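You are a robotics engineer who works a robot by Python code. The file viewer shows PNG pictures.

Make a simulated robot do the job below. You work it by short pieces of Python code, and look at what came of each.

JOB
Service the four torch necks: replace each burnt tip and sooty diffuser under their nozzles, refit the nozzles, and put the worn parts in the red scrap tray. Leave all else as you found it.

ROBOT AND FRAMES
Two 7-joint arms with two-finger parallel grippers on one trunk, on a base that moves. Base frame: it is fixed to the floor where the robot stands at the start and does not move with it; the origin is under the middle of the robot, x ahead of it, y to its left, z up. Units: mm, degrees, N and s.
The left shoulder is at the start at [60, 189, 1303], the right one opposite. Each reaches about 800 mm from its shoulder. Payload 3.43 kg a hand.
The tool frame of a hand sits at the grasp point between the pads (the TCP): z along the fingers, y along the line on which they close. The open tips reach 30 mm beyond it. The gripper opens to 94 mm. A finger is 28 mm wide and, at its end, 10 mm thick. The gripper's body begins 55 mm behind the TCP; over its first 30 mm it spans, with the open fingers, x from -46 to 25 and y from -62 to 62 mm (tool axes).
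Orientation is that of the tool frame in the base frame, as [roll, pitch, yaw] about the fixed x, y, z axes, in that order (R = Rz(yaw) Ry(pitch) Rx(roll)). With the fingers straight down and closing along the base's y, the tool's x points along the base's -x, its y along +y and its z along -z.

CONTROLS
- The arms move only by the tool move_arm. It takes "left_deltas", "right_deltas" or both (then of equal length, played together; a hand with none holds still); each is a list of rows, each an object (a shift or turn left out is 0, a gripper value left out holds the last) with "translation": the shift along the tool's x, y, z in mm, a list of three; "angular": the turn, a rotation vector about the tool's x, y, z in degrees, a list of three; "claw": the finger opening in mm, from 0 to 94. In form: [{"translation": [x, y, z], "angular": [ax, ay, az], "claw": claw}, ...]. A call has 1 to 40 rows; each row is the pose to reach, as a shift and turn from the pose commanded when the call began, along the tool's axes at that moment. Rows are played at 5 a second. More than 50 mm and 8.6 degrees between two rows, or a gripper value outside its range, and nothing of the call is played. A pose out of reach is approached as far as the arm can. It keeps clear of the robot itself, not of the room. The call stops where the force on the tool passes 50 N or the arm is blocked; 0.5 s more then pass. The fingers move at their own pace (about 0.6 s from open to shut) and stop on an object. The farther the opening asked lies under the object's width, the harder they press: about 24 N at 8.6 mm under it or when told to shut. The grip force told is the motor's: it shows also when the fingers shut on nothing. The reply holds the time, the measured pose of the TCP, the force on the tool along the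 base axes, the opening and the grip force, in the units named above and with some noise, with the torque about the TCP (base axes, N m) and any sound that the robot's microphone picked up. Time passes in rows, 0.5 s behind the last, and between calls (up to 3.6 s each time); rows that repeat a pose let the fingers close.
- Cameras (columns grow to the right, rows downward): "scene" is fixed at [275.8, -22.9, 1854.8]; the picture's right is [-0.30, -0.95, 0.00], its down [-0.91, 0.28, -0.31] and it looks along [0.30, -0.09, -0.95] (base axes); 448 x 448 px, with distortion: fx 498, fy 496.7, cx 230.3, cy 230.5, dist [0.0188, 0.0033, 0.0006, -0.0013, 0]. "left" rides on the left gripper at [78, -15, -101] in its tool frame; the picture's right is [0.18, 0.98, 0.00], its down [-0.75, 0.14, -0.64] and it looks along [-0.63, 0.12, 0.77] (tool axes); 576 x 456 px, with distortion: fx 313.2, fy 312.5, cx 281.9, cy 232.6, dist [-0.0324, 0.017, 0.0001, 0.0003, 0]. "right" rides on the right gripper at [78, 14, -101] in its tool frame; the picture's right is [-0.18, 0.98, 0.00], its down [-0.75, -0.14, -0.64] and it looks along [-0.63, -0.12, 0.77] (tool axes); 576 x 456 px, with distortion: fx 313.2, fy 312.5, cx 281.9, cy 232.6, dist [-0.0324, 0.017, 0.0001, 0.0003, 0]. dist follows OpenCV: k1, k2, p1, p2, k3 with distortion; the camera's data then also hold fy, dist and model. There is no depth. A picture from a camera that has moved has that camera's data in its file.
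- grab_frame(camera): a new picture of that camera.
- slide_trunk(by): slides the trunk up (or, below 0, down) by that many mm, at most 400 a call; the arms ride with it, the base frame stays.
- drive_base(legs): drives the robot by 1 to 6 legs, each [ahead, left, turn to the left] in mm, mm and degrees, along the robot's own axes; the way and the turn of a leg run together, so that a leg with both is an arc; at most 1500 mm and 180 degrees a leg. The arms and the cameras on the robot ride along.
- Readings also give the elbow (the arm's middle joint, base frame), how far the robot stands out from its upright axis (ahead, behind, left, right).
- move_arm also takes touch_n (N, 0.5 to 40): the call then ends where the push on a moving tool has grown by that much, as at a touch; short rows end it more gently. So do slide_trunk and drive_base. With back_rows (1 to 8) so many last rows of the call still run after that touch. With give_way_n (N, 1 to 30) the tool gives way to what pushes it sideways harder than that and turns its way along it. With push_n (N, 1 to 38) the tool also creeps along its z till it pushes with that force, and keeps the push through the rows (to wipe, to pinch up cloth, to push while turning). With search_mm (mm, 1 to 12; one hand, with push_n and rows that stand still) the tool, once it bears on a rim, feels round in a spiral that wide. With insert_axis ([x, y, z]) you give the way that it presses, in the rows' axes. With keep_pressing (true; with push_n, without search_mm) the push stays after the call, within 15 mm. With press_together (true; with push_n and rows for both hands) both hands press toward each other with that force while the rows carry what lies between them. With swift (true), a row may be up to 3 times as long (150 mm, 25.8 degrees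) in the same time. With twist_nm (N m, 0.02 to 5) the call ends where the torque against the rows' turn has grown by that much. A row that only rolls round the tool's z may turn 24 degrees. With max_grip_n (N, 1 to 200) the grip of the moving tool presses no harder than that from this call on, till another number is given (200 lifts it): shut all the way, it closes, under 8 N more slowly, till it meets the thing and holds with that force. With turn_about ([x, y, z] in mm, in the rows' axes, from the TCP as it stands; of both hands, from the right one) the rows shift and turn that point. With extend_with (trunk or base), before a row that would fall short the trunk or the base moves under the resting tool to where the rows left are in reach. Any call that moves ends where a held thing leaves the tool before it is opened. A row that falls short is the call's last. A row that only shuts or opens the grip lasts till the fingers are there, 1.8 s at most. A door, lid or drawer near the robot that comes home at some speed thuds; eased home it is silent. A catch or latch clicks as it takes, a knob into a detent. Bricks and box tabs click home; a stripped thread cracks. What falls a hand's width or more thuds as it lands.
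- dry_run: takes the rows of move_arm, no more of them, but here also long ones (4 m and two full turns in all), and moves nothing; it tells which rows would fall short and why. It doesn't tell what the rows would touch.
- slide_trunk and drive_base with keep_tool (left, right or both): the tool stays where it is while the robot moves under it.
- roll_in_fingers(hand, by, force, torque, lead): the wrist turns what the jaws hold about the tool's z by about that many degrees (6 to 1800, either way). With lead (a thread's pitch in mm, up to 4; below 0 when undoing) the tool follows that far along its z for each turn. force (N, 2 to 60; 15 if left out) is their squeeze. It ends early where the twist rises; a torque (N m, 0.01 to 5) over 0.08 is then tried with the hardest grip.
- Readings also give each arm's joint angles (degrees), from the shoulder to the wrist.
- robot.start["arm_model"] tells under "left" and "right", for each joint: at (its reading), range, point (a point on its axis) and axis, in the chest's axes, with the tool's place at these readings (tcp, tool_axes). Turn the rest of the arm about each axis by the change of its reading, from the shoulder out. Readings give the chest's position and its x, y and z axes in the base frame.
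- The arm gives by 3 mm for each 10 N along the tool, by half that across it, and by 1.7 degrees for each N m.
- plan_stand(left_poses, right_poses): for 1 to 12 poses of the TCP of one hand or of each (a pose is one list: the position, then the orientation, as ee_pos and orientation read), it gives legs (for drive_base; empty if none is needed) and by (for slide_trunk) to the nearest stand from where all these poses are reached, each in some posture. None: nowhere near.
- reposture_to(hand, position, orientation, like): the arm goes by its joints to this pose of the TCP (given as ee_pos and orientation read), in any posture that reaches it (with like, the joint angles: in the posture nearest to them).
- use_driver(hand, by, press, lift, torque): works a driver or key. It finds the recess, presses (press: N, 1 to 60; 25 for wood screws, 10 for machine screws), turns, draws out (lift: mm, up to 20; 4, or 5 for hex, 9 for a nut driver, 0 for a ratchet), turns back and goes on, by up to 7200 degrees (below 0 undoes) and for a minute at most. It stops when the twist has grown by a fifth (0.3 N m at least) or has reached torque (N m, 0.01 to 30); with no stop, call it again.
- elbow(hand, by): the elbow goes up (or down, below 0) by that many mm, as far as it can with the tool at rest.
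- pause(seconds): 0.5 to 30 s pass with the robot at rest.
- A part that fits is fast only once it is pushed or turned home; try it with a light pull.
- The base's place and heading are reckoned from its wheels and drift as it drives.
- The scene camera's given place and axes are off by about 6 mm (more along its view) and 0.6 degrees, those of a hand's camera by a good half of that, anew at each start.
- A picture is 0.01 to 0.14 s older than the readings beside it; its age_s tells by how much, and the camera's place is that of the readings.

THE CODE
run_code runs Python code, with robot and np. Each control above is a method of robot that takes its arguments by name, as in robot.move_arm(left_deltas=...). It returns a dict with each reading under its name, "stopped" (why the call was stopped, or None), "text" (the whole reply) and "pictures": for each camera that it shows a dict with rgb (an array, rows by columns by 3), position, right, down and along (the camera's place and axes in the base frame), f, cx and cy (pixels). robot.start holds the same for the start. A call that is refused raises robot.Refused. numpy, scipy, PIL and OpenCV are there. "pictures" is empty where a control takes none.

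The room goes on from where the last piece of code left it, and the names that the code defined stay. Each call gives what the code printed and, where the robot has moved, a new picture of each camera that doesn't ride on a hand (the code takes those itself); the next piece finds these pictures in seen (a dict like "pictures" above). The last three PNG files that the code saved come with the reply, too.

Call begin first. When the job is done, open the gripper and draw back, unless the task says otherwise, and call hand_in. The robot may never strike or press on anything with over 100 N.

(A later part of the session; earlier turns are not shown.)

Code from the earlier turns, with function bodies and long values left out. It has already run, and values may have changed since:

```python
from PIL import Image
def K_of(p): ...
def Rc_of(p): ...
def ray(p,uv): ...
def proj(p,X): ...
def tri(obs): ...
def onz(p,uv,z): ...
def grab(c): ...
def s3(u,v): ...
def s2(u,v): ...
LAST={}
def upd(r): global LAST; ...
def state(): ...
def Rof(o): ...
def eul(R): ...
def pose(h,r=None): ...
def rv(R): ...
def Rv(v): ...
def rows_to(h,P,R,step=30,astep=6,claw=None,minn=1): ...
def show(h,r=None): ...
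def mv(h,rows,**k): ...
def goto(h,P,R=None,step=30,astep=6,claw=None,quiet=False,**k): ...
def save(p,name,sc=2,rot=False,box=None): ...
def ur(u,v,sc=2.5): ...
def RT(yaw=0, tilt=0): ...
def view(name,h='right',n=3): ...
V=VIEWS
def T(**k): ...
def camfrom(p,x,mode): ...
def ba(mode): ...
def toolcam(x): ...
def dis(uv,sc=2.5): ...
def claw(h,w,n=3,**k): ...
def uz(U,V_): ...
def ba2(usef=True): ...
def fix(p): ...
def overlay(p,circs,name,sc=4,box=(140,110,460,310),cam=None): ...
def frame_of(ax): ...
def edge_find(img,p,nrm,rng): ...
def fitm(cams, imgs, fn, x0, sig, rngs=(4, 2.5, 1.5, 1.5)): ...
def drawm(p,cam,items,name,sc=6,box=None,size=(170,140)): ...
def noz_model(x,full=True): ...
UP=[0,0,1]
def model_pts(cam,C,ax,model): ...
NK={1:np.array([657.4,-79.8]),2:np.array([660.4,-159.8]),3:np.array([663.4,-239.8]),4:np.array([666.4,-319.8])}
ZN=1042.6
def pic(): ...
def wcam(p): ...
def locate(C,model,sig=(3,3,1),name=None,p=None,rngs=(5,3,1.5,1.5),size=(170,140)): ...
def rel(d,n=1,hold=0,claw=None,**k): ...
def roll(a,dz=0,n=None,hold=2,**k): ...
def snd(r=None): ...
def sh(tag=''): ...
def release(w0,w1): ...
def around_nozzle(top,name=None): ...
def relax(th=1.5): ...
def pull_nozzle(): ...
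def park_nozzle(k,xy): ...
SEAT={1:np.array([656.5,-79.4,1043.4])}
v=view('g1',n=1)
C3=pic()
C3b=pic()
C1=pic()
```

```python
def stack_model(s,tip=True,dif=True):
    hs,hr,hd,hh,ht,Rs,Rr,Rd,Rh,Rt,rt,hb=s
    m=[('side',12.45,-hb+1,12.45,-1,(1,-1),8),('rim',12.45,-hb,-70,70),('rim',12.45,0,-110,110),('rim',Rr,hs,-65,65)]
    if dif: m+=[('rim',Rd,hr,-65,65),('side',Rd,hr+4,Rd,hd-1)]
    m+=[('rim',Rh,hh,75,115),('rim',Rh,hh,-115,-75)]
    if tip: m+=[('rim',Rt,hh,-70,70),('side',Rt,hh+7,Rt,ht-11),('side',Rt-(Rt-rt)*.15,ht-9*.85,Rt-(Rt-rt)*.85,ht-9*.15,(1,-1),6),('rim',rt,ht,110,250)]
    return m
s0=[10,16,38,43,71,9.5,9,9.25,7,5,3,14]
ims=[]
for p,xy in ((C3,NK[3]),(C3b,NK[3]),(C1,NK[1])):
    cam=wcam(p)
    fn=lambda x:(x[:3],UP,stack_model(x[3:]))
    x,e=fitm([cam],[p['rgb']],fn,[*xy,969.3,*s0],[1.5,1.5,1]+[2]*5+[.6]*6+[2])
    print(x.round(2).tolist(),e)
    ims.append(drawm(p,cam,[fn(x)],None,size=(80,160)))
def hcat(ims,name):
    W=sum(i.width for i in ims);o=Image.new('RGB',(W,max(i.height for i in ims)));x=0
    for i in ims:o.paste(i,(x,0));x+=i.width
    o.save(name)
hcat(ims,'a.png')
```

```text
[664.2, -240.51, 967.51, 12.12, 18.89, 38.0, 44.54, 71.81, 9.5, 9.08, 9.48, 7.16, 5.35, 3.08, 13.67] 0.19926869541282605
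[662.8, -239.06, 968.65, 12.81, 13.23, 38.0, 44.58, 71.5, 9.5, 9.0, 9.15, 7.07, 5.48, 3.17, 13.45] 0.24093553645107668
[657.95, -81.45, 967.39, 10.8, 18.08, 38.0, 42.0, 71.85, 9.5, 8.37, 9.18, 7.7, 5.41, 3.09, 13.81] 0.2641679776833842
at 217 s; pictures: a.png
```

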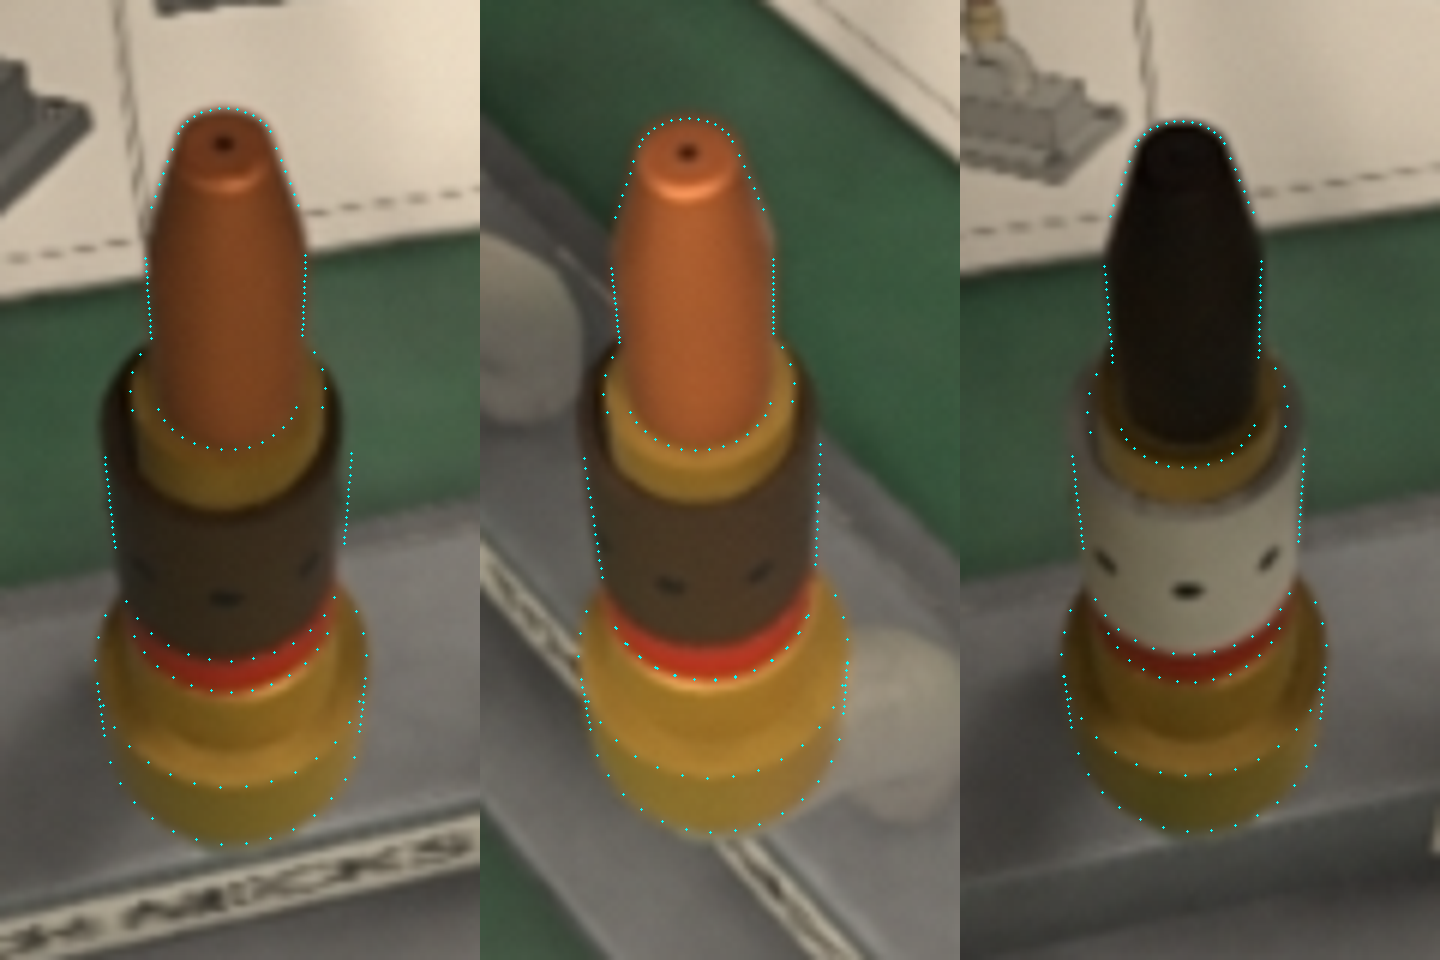

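```python
SH=[12,18.5,40.5,44.5,71.8,9.5,9.05,9.25,7.1,5.45,3.1,13.6]; ZC=968.5
def neck_model(tip=True,dif=True):
    hs,hr,hd,hh,ht,Rs,Rr,Rd,Rh,Rt,rt,hb=SH
    m=[('side',12.45,-hb+1,12.45,-1,(1,-1),8),('rim',12.45,-hb,-70,70),('rim',Rr,hs,-55,55)]
    if dif: m+=[('side',Rd,hr+6,Rd,hd-1,(1,-1),8)]
    if tip: m+=[('side',Rt,hh+8,Rt,ht-11),('side',Rt-(Rt-rt)*.15,ht-9*.85,Rt-(Rt-rt)*.85,ht-9*.15,(1,-1),6),('rim',rt,ht,110,250)]
    return m
def center_on(C,model,z=None,tol=0.45,it=4,name=None,off=(0,0),sig=(3,3,.8)):
    for i in range(it):
        x=locate(C,model,sig=sig,name=name,size=(110,170))
        p,R=pose('right'); a=p+R[:,2]*30
        d=np.r_[x[:2]-a[:2]+np.array(off),0 if z is None else x[2]+z-p[2]]
        if np.linalg.norm(d[:2])<tol and abs(d[2])<0.9: break
        if i==it-1: break
        assert np.linalg.norm(d[:2])<6
        rel(d,n=max(1,int(np.linalg.norm(d)/8)),hold=2,**({'touch_n':4} if d[2]<-3 else {}))
        assert not LAST['stopped'],LAST['stopped']
        C=[x[0],x[1],C[2]]
    return x
goto('right',[657,-79.8,1046],RT(0,0),claw=26)
x=center_on([657,-79.8,ZC],neck_model(),z=77.5,name='a.png')
claw('right',0,4);sh('grip');relax()
for i in range(2):
    rel([0,0,1],hold=3);sh('pull')
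for i in range(3):
    roll(-8,n=2,hold=3,twist_nm=0.4);sh('turn')
    if LAST['stopped']: break
save(pic(),'b.png',6,True,box=(200,120,380,300))
```

```text
right t 217.9 p [656.8, -77.4, 1045.3] o [179.9, -0.2, 180.0] F [-0.5, -0.2, -0.4] T [-0.03, 0.0, -0.01] w 25.6 g 0.0 stop None
found [657.9 -79.1 967.8] tool frame [-1.4 -1.9 77.5] res 0.19
found [658.4 -79.2 968.8] tool frame [ 0.1  0.2 77.3] res 0.19
grip t 219.7 p [658.4, -79.5, 1046.3] o [179.9, 0.3, 179.9] F [-0.32, 0.16, 0.05] T [0.04, 0.01, 0.0] w 9.4 g 23.9 
pull t 220.6 p [656.6, -79.1, 1046.7] o [-180.0, 0.3, 179.9] F [-0.23, 0.24, 0.16] T [0.01, -0.04, -0.02] w 9.4 g 24.1 
pull t 221.5 p [656.5, -79.3, 1046.7] o [-180.0, 0.3, 179.9] F [-0.16, 0.07, -0.26] T [-0.03, 0.03, 0.0] w 9.4 g 24.4 
turn t 222.6 p [656.8, -79.8, 1047.9] o [-180.0, 0.4, -172.5] F [2.38, 0.55, -0.15] T [0.03, -0.09, -0.03] w 9.4 g 23.5 
turn t 223.7 p [657.8, -79.9, 1047.3] o [-179.9, 0.3, -164.1] F [0.29, -0.1, 0.1] T [-0.01, -0.04, 0.01] w 9.4 g 24.5 
turn t 224.8 p [658.3, -80.2, 1047.3] o [179.9, 0.2, -156.6] F [-0.97, 1.08, -0.32] T [0.0, 0.0, -0.03] w 9.4 g 23.4
at 225 s; pictures: scene, a.png, b.png
```

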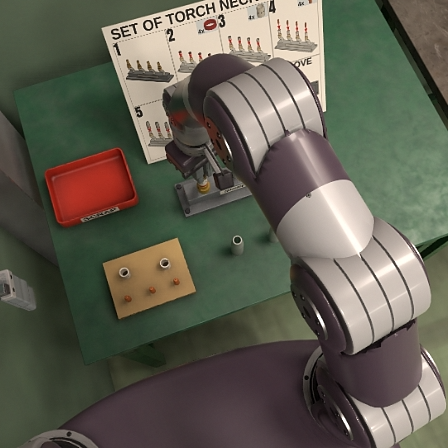

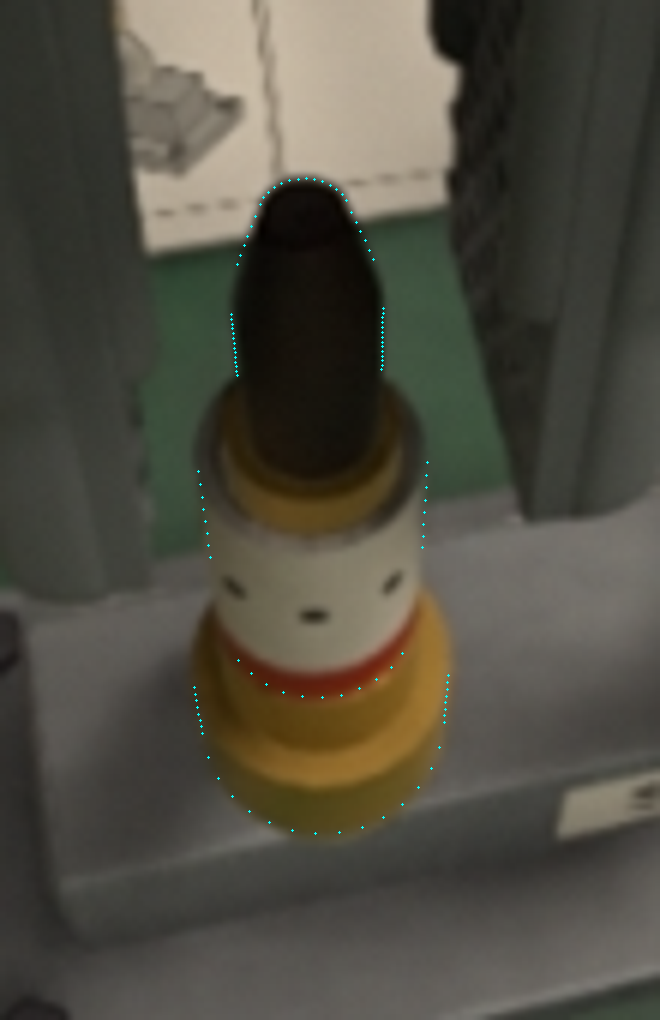

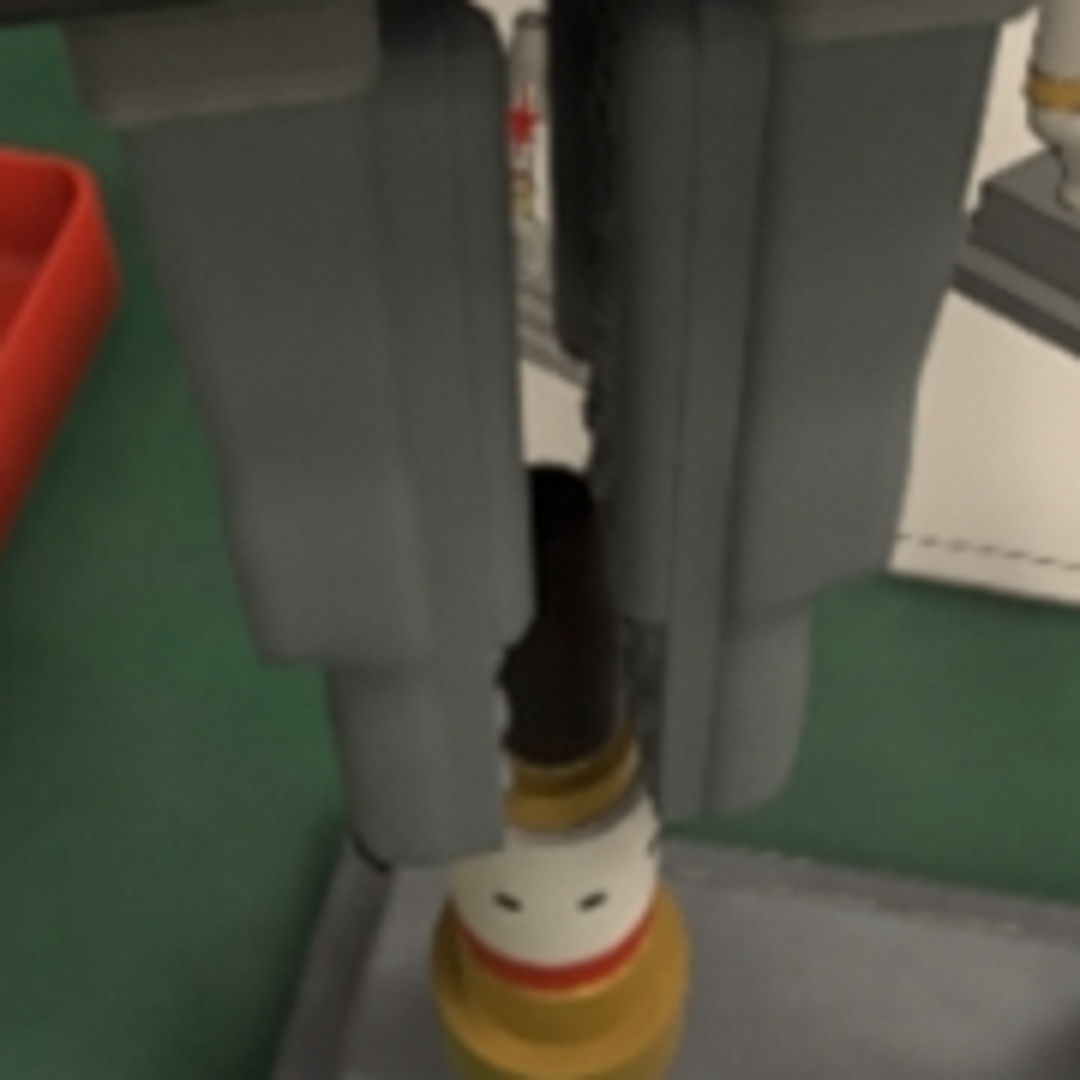

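```python
ims=[]
def crop(p=None,box=(225,100,355,260),sc=4):
    p=p or pic()
    im=Image.fromarray(p['rgb']).crop(box);return im.resize((im.width*sc,im.height*sc),Image.BICUBIC).rotate(180)
for d in (2,4,6):
    rel([0,0,d],n=3,hold=3,touch_n=8);sh('pull');ims.append(crop())
    if LAST['stopped']:break
hcat(ims,'a.png')
```

```text
pull t 226.2 p [657.7, -80.0, 1049.5] o [179.9, 0.2, -156.1] F [0.12, 1.09, -0.31] T [0.03, 0.02, -0.01] w 9.4 g 24.9 
pull t 227.6 p [658.3, -79.1, 1051.8] o [179.8, 0.3, -156.1] F [1.58, 2.6, -1.4] T [0.11, -0.09, -0.02] w 9.4 g 24.0 
pull t 229.0 p [657.0, -82.2, 1058.7] o [179.9, 0.2, -156.1] F [0.05, -0.06, -0.26] T [0.04, 0.04, 0.0] w 9.4 g 24.2
at 229 s; pictures: scene, a.png
```

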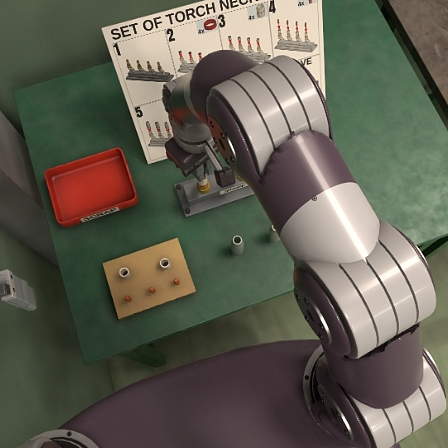

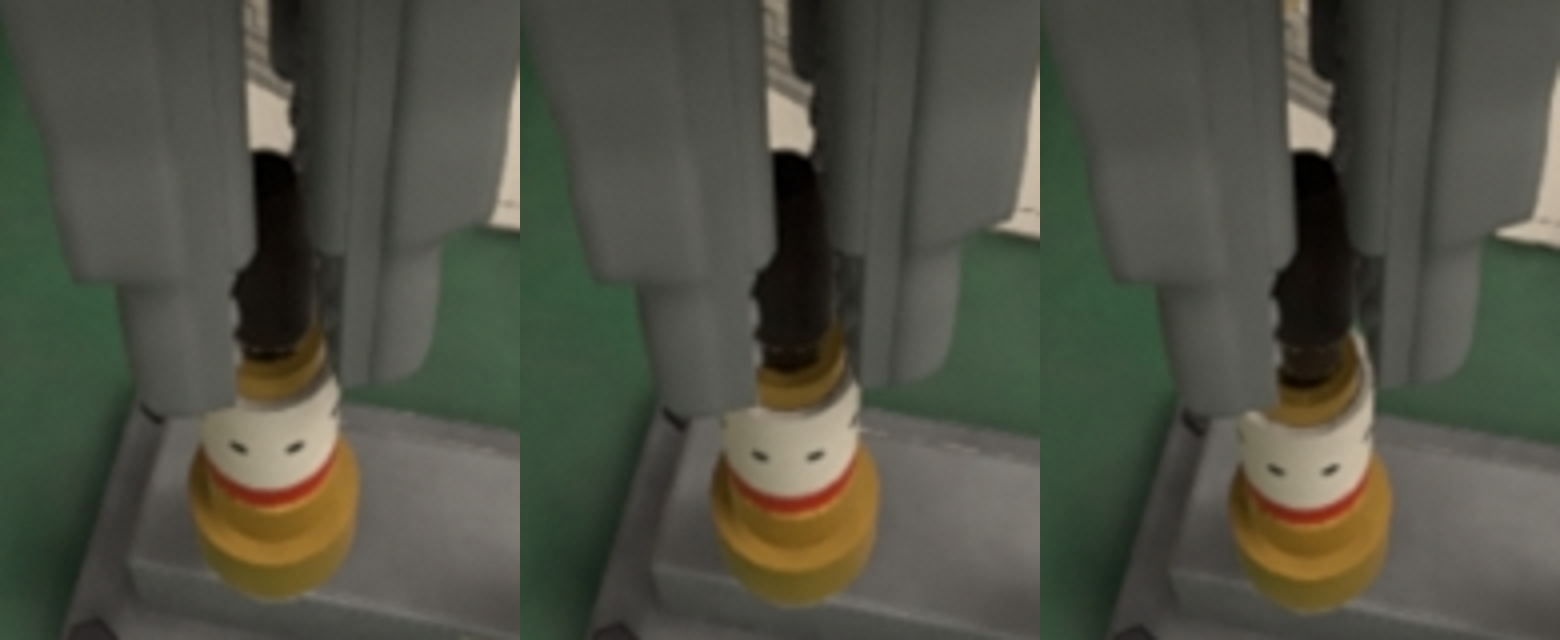

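```python
ims=[]
for d in (6,8,25):
    rel([0,0,d],n=4,hold=2,touch_n=8);sh('pull');ims.append(crop())
    if LAST['stopped']:break
hcat(ims,'a.png')
H1=pic()
save(H1,'b.png',10,True,box=(240,110,340,230))
print('tray',[onz(fix(V['b5']),ur(*uv),884) for uv in [(487,490),(848,490),(850,403),(572,407)]])
print('tray',[onz(fix(V['o1']),ur(*uv),884) for uv in [(372,600),(372,868),(10,660)]])
```

```text
pull t 230.5 p [657.3, -80.1, 1066.0] o [179.9, 0.2, -156.1] F [0.45, 0.15, 0.01] T [-0.01, -0.01, 0.03] w 9.4 g 24.4 
pull t 231.8 p [656.6, -81.4, 1073.1] o [179.9, 0.2, -156.1] F [-0.03, 0.13, -0.06] T [0.02, 0.0, 0.01] w 9.4 g 23.7 
pull t 233.4 p [657.1, -80.0, 1097.9] o [179.9, 0.2, -156.1] F [-0.33, -0.12, 0.28] T [0.01, -0.01, 0.01] w 9.4 g 24.2 
tray [array([703.3, 217.7, 884. ]), array([707.4,  52.1, 884. ]), array([828.7,  57.9, 884. ]), array([827.2, 223.4, 884. ])]
tray [array([833.6,  62.7, 884. ]), array([702.8,  48.9, 884. ]), array([828.3, 222.9, 884. ])]
at 233 s; pictures: scene, a.png, b.png
```

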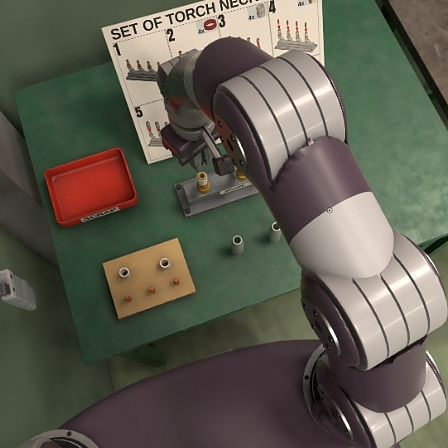

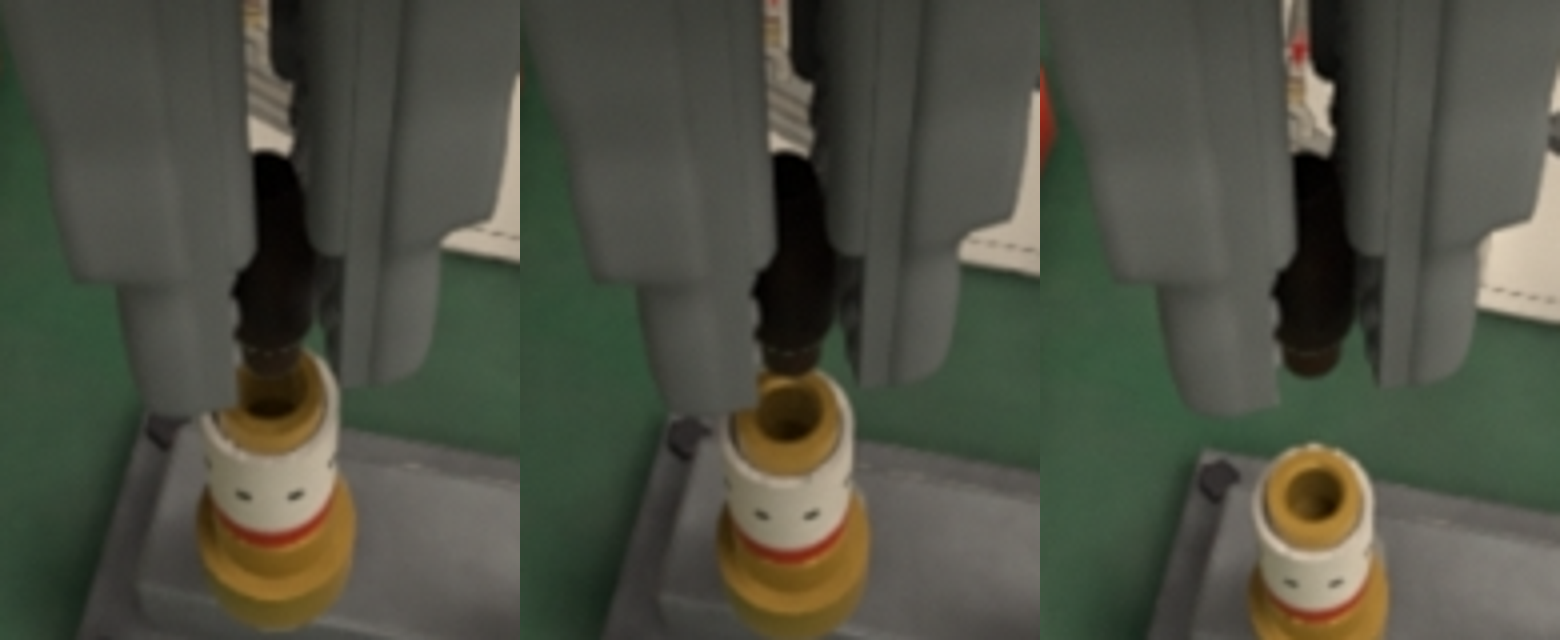

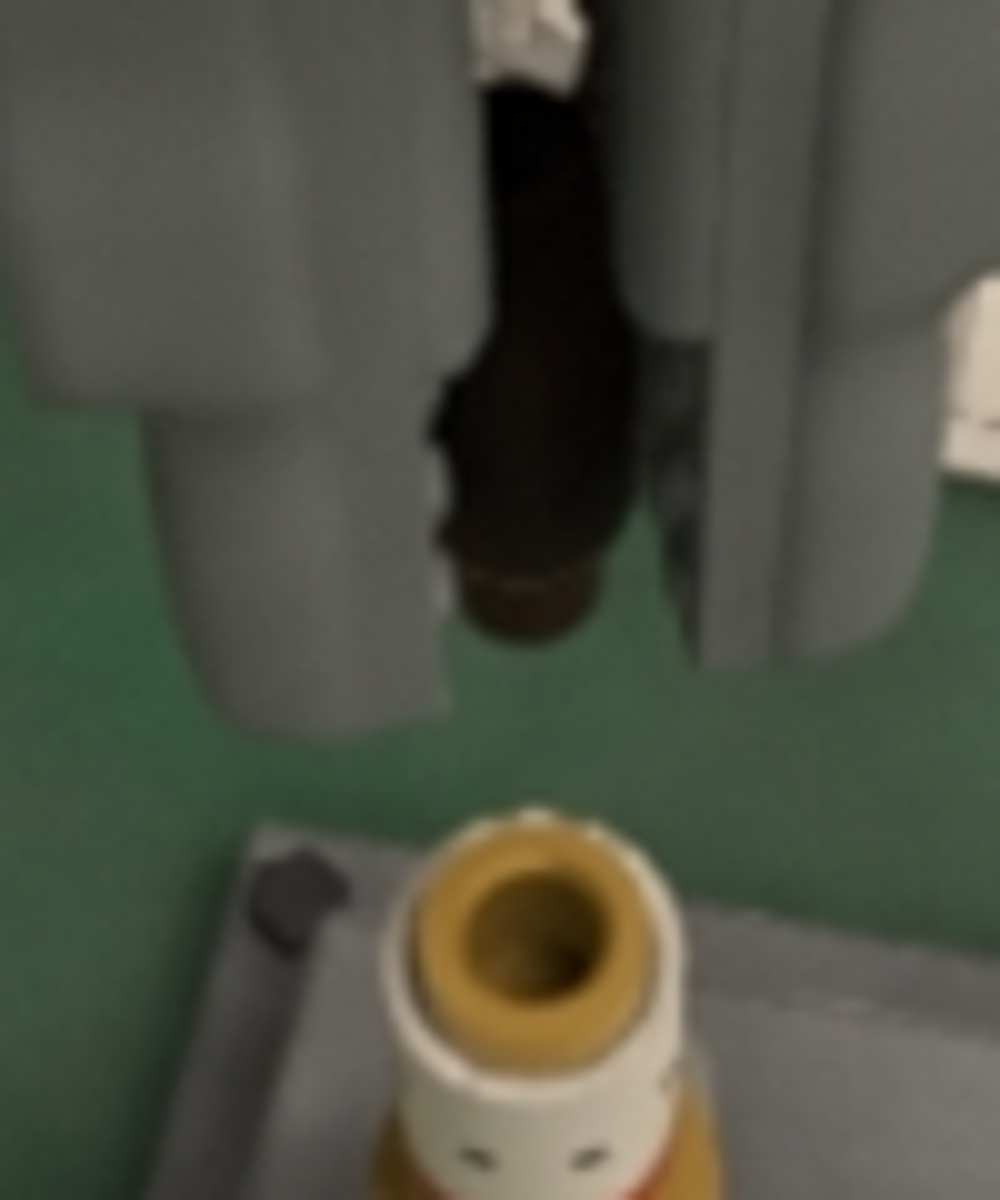

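```python
RTR=RT(22,24)
def to_tray(xy,reach=43):
    p,_=pose('right')
    goto('right',[650,min(p[1]+60,-20),1110],RT(22,0),quiet=True)
    goto('right',[660,40,1100],RT(22,12),quiet=True)
    z=RTR[:,2]
    P=np.array([*xy,853+22])-z*reach
    print(robot.dry_run(right_deltas=rows_to('right',P+[0,0,60],RTR)+rows_to('right',P-[0,0,24],RTR)[-1:])['text'])
    goto('right',P+[0,0,60],RTR)
    return P
P=to_tray((762,112))
save(pic(),'a.png',2.5,True)
```

```text
every row is in reach
right t 237.6 p [746.8, 105.0, 974.4] o [-179.9, 23.9, -157.9] F [0.4, -0.3, -0.8] T [-0.01, -0.03, 0.0] w 9.5 g 24.1 stop None
at 238 s; pictures: scene, a.png
```

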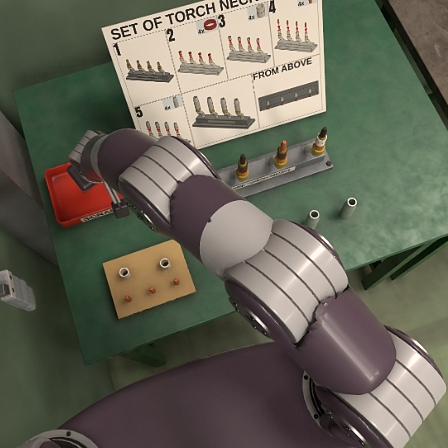

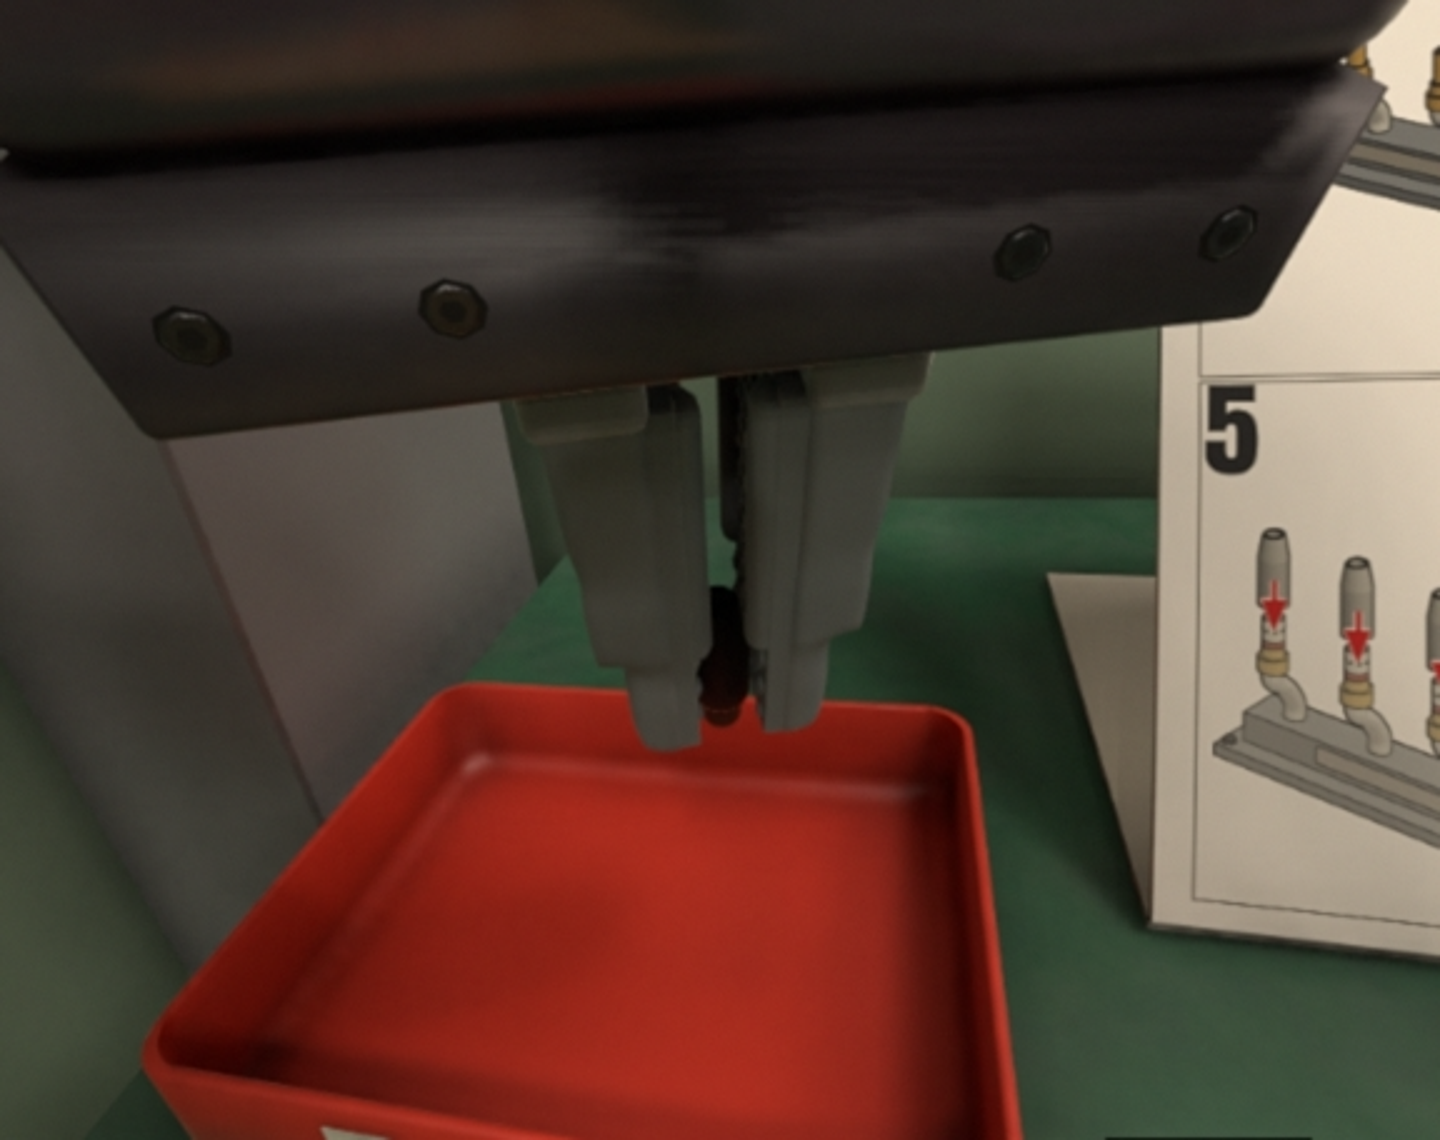

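```python
def put_tray(xy,w,reach=43):
    z=RTR[:,2]
    P=np.array([*xy,853+14])-z*reach
    t=robot.dry_run(right_deltas=rows_to('right',P-[0,0,16],RTR))['text'];print(t)
    assert 'every row' in t
    goto('right',P+[0,0,25],RTR,quiet=True)
    goto('right',P,RTR,step=10)
    rel([0,0,-16],n=10,touch_n=1.8);sh('touch')
    mv('right',[{'claw':float(x)} for x in (w-3,w+1,w+5,w+12,w+16,w+16,w+16)]);sh('open')
    rel([-10,-4,70],n=5);sh()
    save(pic(),'t.png',2,True)
    goto('right',[660,40,1100],RT(22,12),quiet=True)
put_tray((765,150),9.4)
```

```text
every row is in reach
right t 239.5 p [746.6, 143.4, 908.1] o [-179.9, 24.1, -158.0] F [0.6, 0.2, 0.0] T [0.03, -0.02, -0.01] w 9.5 g 24.0 stop None
touch t 242.1 p [746.5, 144.9, 895.8] o [-179.9, 24.1, -158.0] F [1.0, -0.5, 0.7] T [-0.01, -0.01, 0.01] w 9.5 g 24.3 STOP stopped in row 10 (right hand): the force on the tool changed by as much as was asked; the commanded pose now 
open t 244.1 p [746.3, 142.4, 894.6] o [179.9, 24.0, -158.1] F [0.01, 0.14, 0.11] T [-0.02, -0.01, 0.01] w 25.6 g 0.0 
 t 245.5 p [736.1, 140.1, 963.8] o [180.0, 24.1, -158.1] F [0.6, -0.6, 0.0] T [0.02, -0.01, 0.01] w 25.6 g 0.0
at 247 s; pictures: scene, t.png
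```

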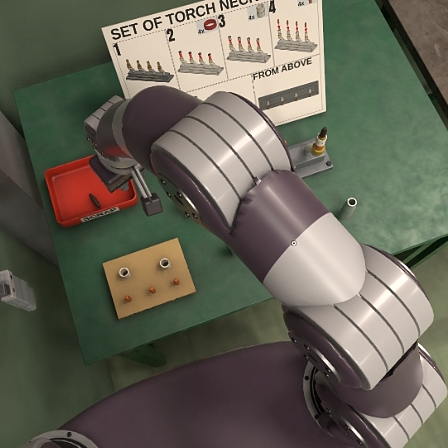

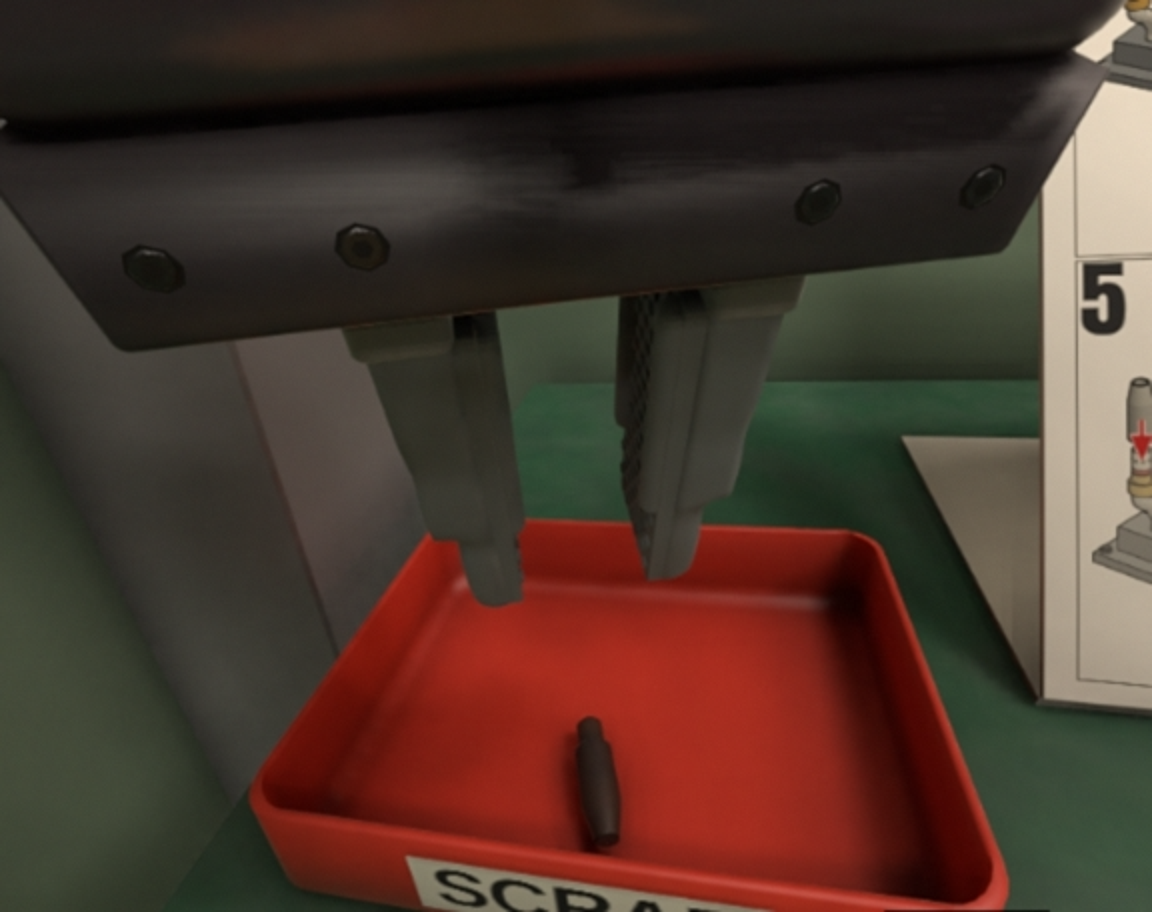

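```python
def over_neck(k,z=1090,w=26):
    p,_=pose('right')
    if p[2]<1085: goto('right',[p[0],p[1],1100],None,quiet=True)
    goto('right',[*NK[k],1100],RT(0,0),claw=w,quiet=True)
    goto('right',[*NK[k],z],RT(0,0),claw=w)
def take_old_tip(k):
    over_neck(k,1085)
    x=locate([*NK[k],ZC],neck_model(),sig=(3,3,.8))
    p,_=pose('right')
    rel([x[0]-p[0],x[1]-p[1],1047-p[2]],n=5,hold=1,touch_n=4);assert not LAST['stopped']
    x=center_on([*NK[k],ZC],neck_model(),z=77.5,name='a.png')
    claw('right',0,4);sh('grip');relax()
    ims=[crop()]
    for d in (5,10,35):
        rel([0,0,d],n=4,hold=2,touch_n=8);sh('pull');assert not LAST['stopped']
    ims.append(crop());hcat(ims,'b.png')
take_old_tip(2)
```

```text
right t 250.0 p [659.7, -159.4, 1086.2] o [-179.9, 0.1, -179.9] F [-0.1, -0.9, 0.9] T [0.01, -0.01, -0.01] w 25.6 g 0.0 stop None
found [ 660.5 -160.1  968. ] tool frame [ -0.6  -0.5 118.2] res 0.20
found [ 660.8 -160.1  968.8] tool frame [-0.4 -0.8 77.6] res 0.20
found [ 660.7 -159.8  968.6] tool frame [ 0.5  0.2 77.9] res 0.20
found [ 660.3 -159.   967.1] tool frame [-0.2 -0.2 78. ] res 0.19
grip t 254.6 p [660.3, -159.2, 1045.1] o [-179.9, -0.4, -179.9] F [-1.41, -0.35, 1.27] T [-0.07, 0.07, -0.02] w 9.3 g 24.6 
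pull t 256.0 p [660.5, -160.1, 1049.5] o [-179.9, -0.4, -179.9] F [-0.91, -0.8, -0.93] T [-0.02, 0.03, -0.01] w 9.3 g 24.2 
pull t 257.4 p [659.2, -161.0, 1059.5] o [-179.9, -0.4, -180.0] F [-0.59, 0.29, -0.06] T [-0.02, 0.01, 0.01] w 9.3 g 23.8 
pull t 259.5 p [661.2, -159.6, 1095.4] o [-179.9, -0.4, -180.0] F [-0.21, -0.35, -0.09] T [-0.01, -0.02, -0.02] w 9.3 g 24.1
at 259 s; pictures: scene, a.png, b.png
```

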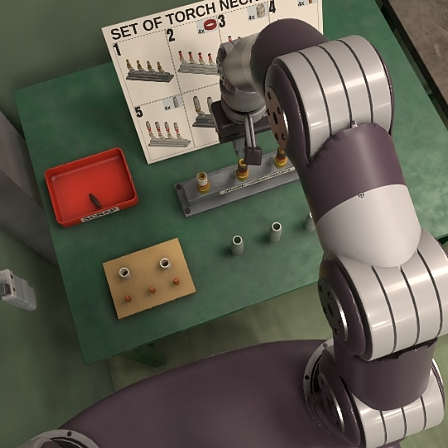

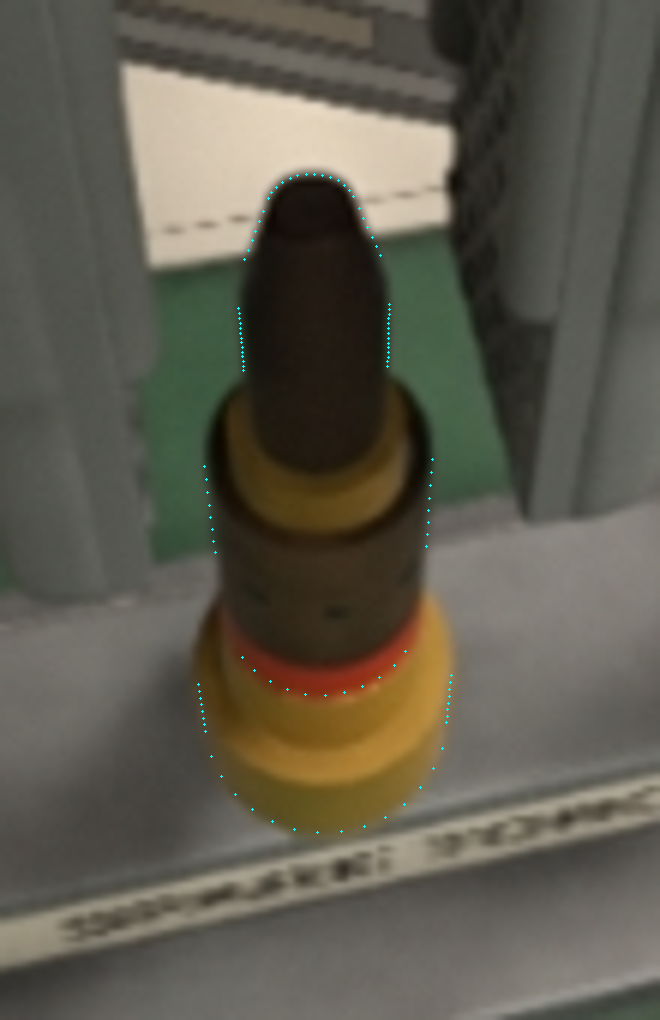

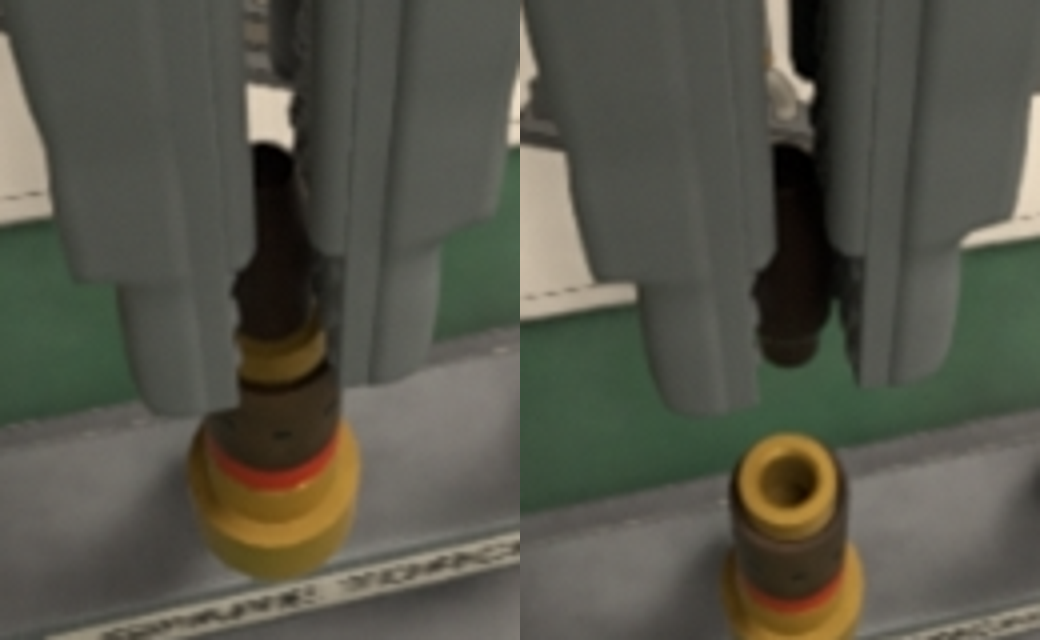

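```python
def to_tray():
    p,_=pose('right')
    goto('right',[p[0],p[1],1110],None,quiet=True)
    goto('right',[650,-20,1110],RT(22,0),quiet=True)
    goto('right',[680,60,1080],RT(22,14),quiet=True)
to_tray();put_tray((775,118),9.4)
take_old_tip(4)
```

```text
every row is in reach
right t 265.4 p [759.4, 112.5, 904.1] o [-179.8, 24.1, -157.8] F [0.0, -0.1, -0.4] T [-0.01, 0.01, 0.01] w 9.3 g 24.0 stop None
touch t 267.5 p [758.7, 112.7, 893.9] o [-179.8, 24.1, -157.8] F [0.2, 0.7, -0.2] T [-0.02, -0.02, 0.01] w 9.3 g 24.1 STOP stopped in row 8 (right hand): the force on the tool changed by as much as was asked; the commanded pose now l
open t 269.7 p [758.6, 112.6, 894.4] o [-179.9, 24.2, -157.9] F [0.06, 0.1, -0.03] T [0.02, 0.02, -0.01] w 25.5 g 0.1 
 t 271.1 p [749.5, 107.7, 964.1] o [180.0, 24.3, -157.9] F [-0.5, 0.1, 0.0] T [0.01, -0.01, -0.02] w 25.5 g 0.1 
right t 276.9 p [664.5, -322.4, 1082.8] o [179.9, -0.1, 179.9] F [-0.4, 0.1, 0.4] T [-0.04, -0.02, 0.03] w 25.5 g 0.1 stop None
found [ 667.1 -321.1  966.2] tool frame [ -2.8   1.1 116.6] res 0.16
found [ 667.7 -320.4  967.7] tool frame [-1.3 -0.6 80.4] res 0.15
found [ 667.4 -319.9  967.2] tool frame [-0.2  1.  77.2] res 0.13
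found [ 667.3 -319.9  967.1] tool frame [ 0.  -0.6 77.4] res 0.15
found [ 667.4 -320.   967.1] tool frame [-0.  -0.6 77.4] res 0.18
grip t 282.0 p [668.3, -320.5, 1045.0] o [180.0, -0.1, 179.9] F [0.7, -0.27, 0.11] T [-0.05, -0.04, -0.03] w 9.7 g 24.1 
pull t 283.4 p [667.7, -319.3, 1050.7] o [179.9, -0.1, 179.9] F [0.69, 0.79, 0.06] T [0.0, 0.0, 0.0] w 9.7 g 23.6 
pull t 284.8 p [665.6, -321.0, 1060.3] o [179.8, 0.0, 179.9] F [-0.56, -0.05, -0.47] T [-0.01, -0.03, 0.02] w 9.7 g 23.6 
pull t 286.8 p [666.1, -320.4, 1095.5] o [179.8, 0.0, 179.9] F [0.01, 0.11, -0.11] T [-0.01, -0.04, 0.02] w 9.7 g 24.1
at 287 s; pictures: scene, t.png, a.png, b.png
```

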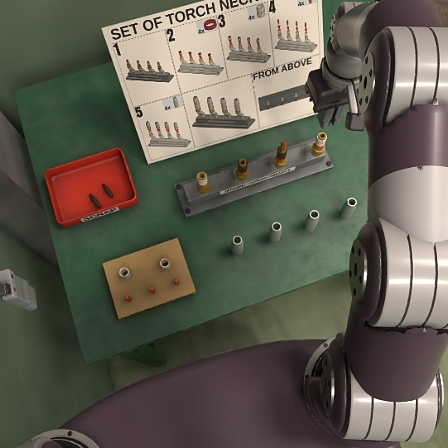

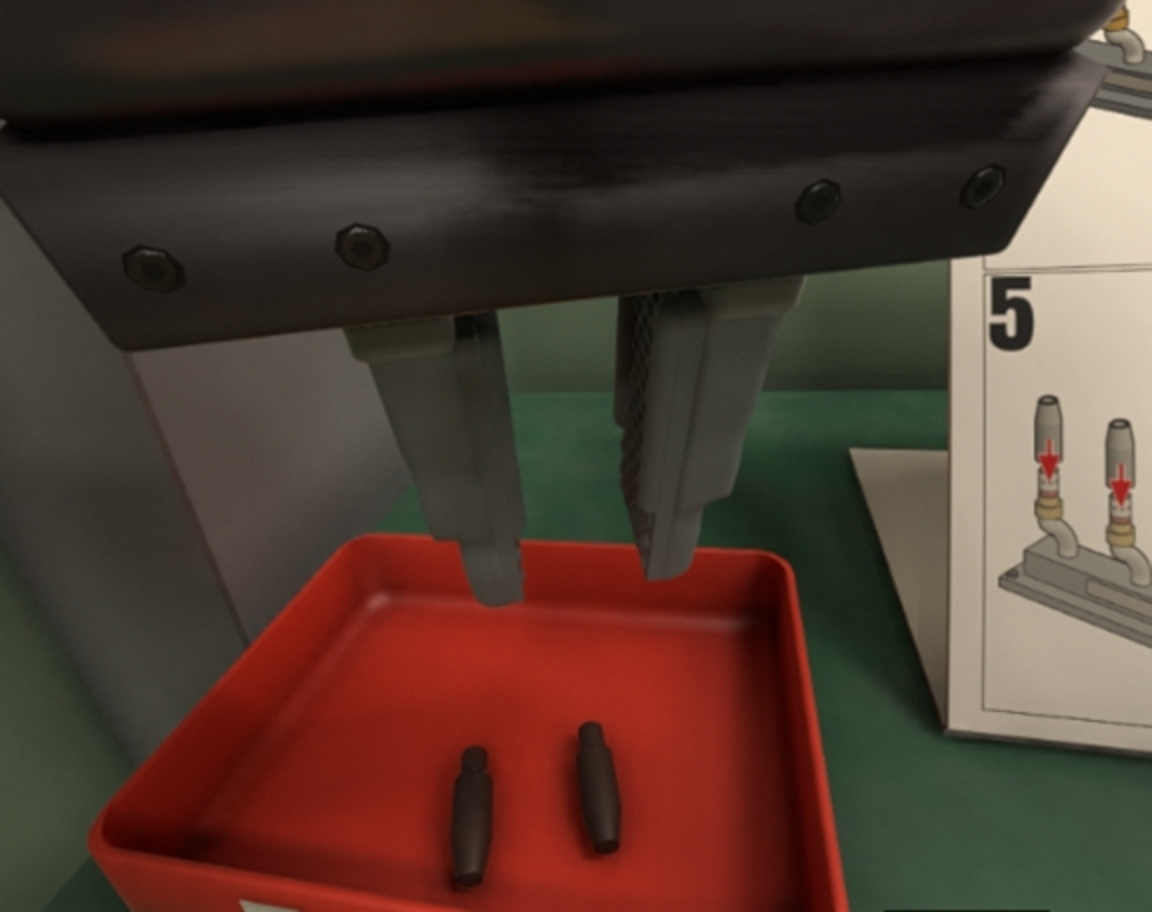

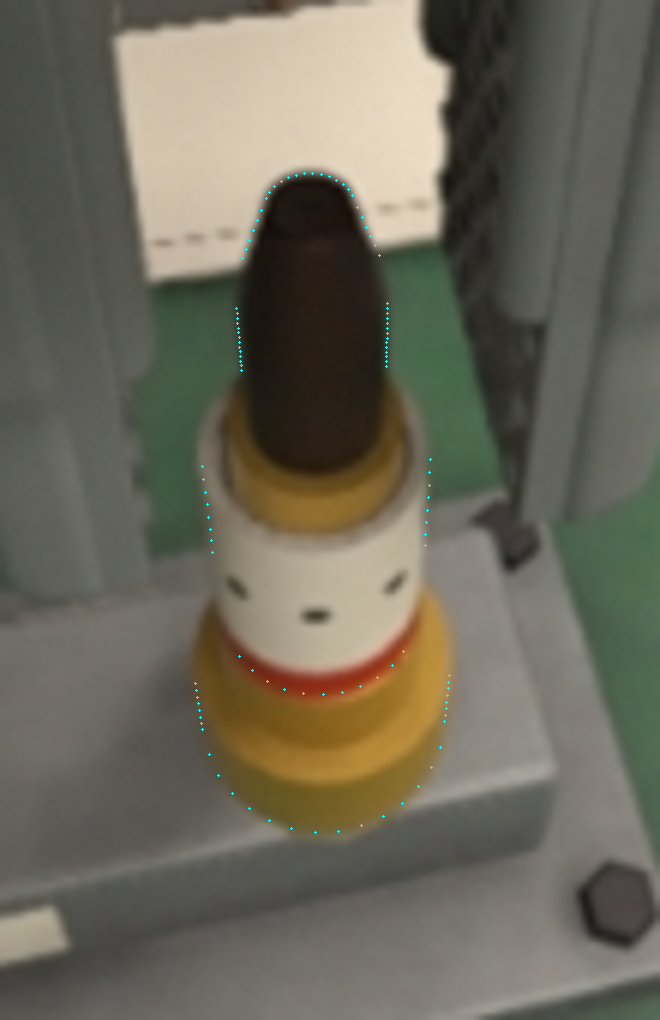

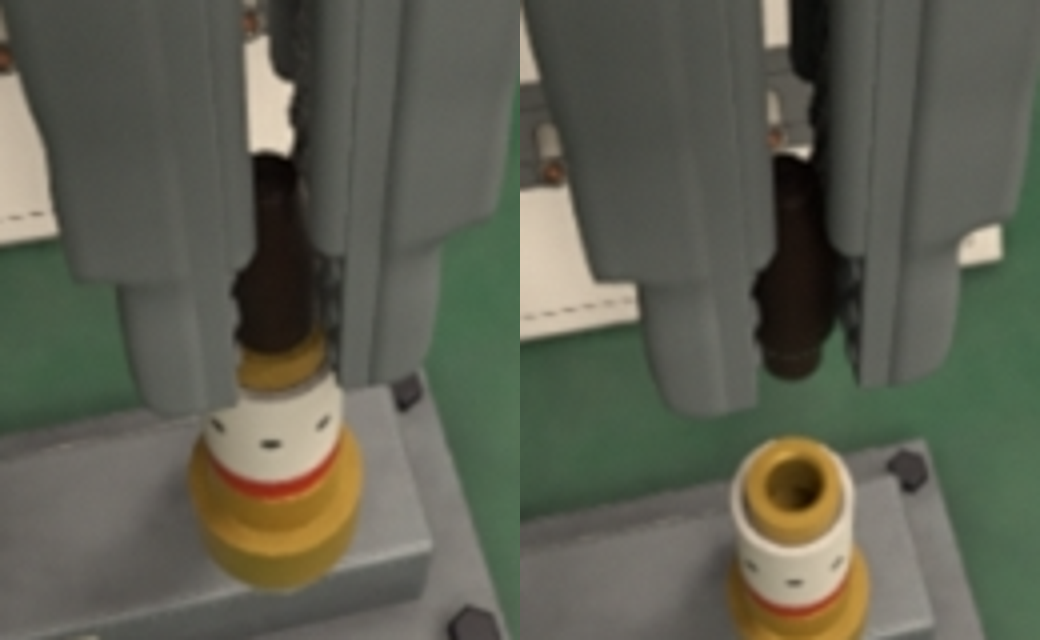

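```python
to_tray();put_tray((760,178),9.4)
over_neck(2,1085,w=34)
HOLE=[('rim',4.2,44.5,0,360)]
x=locate([*NK[2],ZC],neck_model(tip=False)+HOLE,sig=(3,3,.8),name='a.png',size=(110,170))
p,_=pose('right')
rel([x[0]-p[0],x[1]-p[1],1035-p[2]],n=6,hold=1,touch_n=4);sh();assert not LAST['stopped']
x=center_on([*NK[2],ZC],neck_model(tip=False)+HOLE,z=55,name='b.png')
```

```text
every row is in reach
right t 294.8 p [746.5, 171.4, 905.6] o [-179.8, 24.3, -158.2] F [0.6, -0.1, 0.1] T [0.0, -0.01, -0.02] w 9.7 g 24.2 stop None
touch t 297.1 p [746.2, 170.7, 894.4] o [-179.8, 24.3, -158.2] F [0.0, 0.5, 0.7] T [0.03, -0.04, -0.04] w 9.7 g 24.2 STOP stopped in row 9 (right hand): the force on the tool changed by as much as was asked; the commanded pose now l
open t 299.1 p [746.2, 170.7, 894.2] o [179.9, 24.3, -158.1] F [-0.03, -0.08, 0.27] T [0.0, 0.02, -0.01] w 24.9 g 0.1 
 t 300.4 p [735.7, 168.0, 964.4] o [179.9, 24.4, -158.1] F [-0.3, -0.1, 1.0] T [-0.02, 0.01, 0.03] w 24.9 g 0.1 
right t 305.1 p [660.3, -160.0, 1085.0] o [-179.9, 0.1, -179.8] F [0.1, -0.8, 0.0] T [0.03, 0.01, -0.01] w 34.0 g 0.1 stop None
found [ 660.5 -160.3  967. ] tool frame [  0.   -0.1 118. ] res 0.16
 t 307.6 p [661.1, -159.5, 1033.4] o [-179.9, 0.1, -179.8] F [0.0, 0.3, 0.1] T [0.04, -0.02, 0.03] w 34.0 g 0.1 
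found [ 662.  -159.7  966. ] tool frame [-0.8 -0.1 67.4] res 0.19
found [ 661.9 -160.3  966.7] tool frame [-0.1  1.1 54.9] res 0.21
found [ 661.9 -159.8  970.7] tool frame [-0.  -1.2 50.6] res 0.13
found [ 661.4 -160.3  966.8] tool frame [-0.1  0.6 59.6] res 0.23
at 310 s; pictures: scene, t.png, a.png, b.png
```

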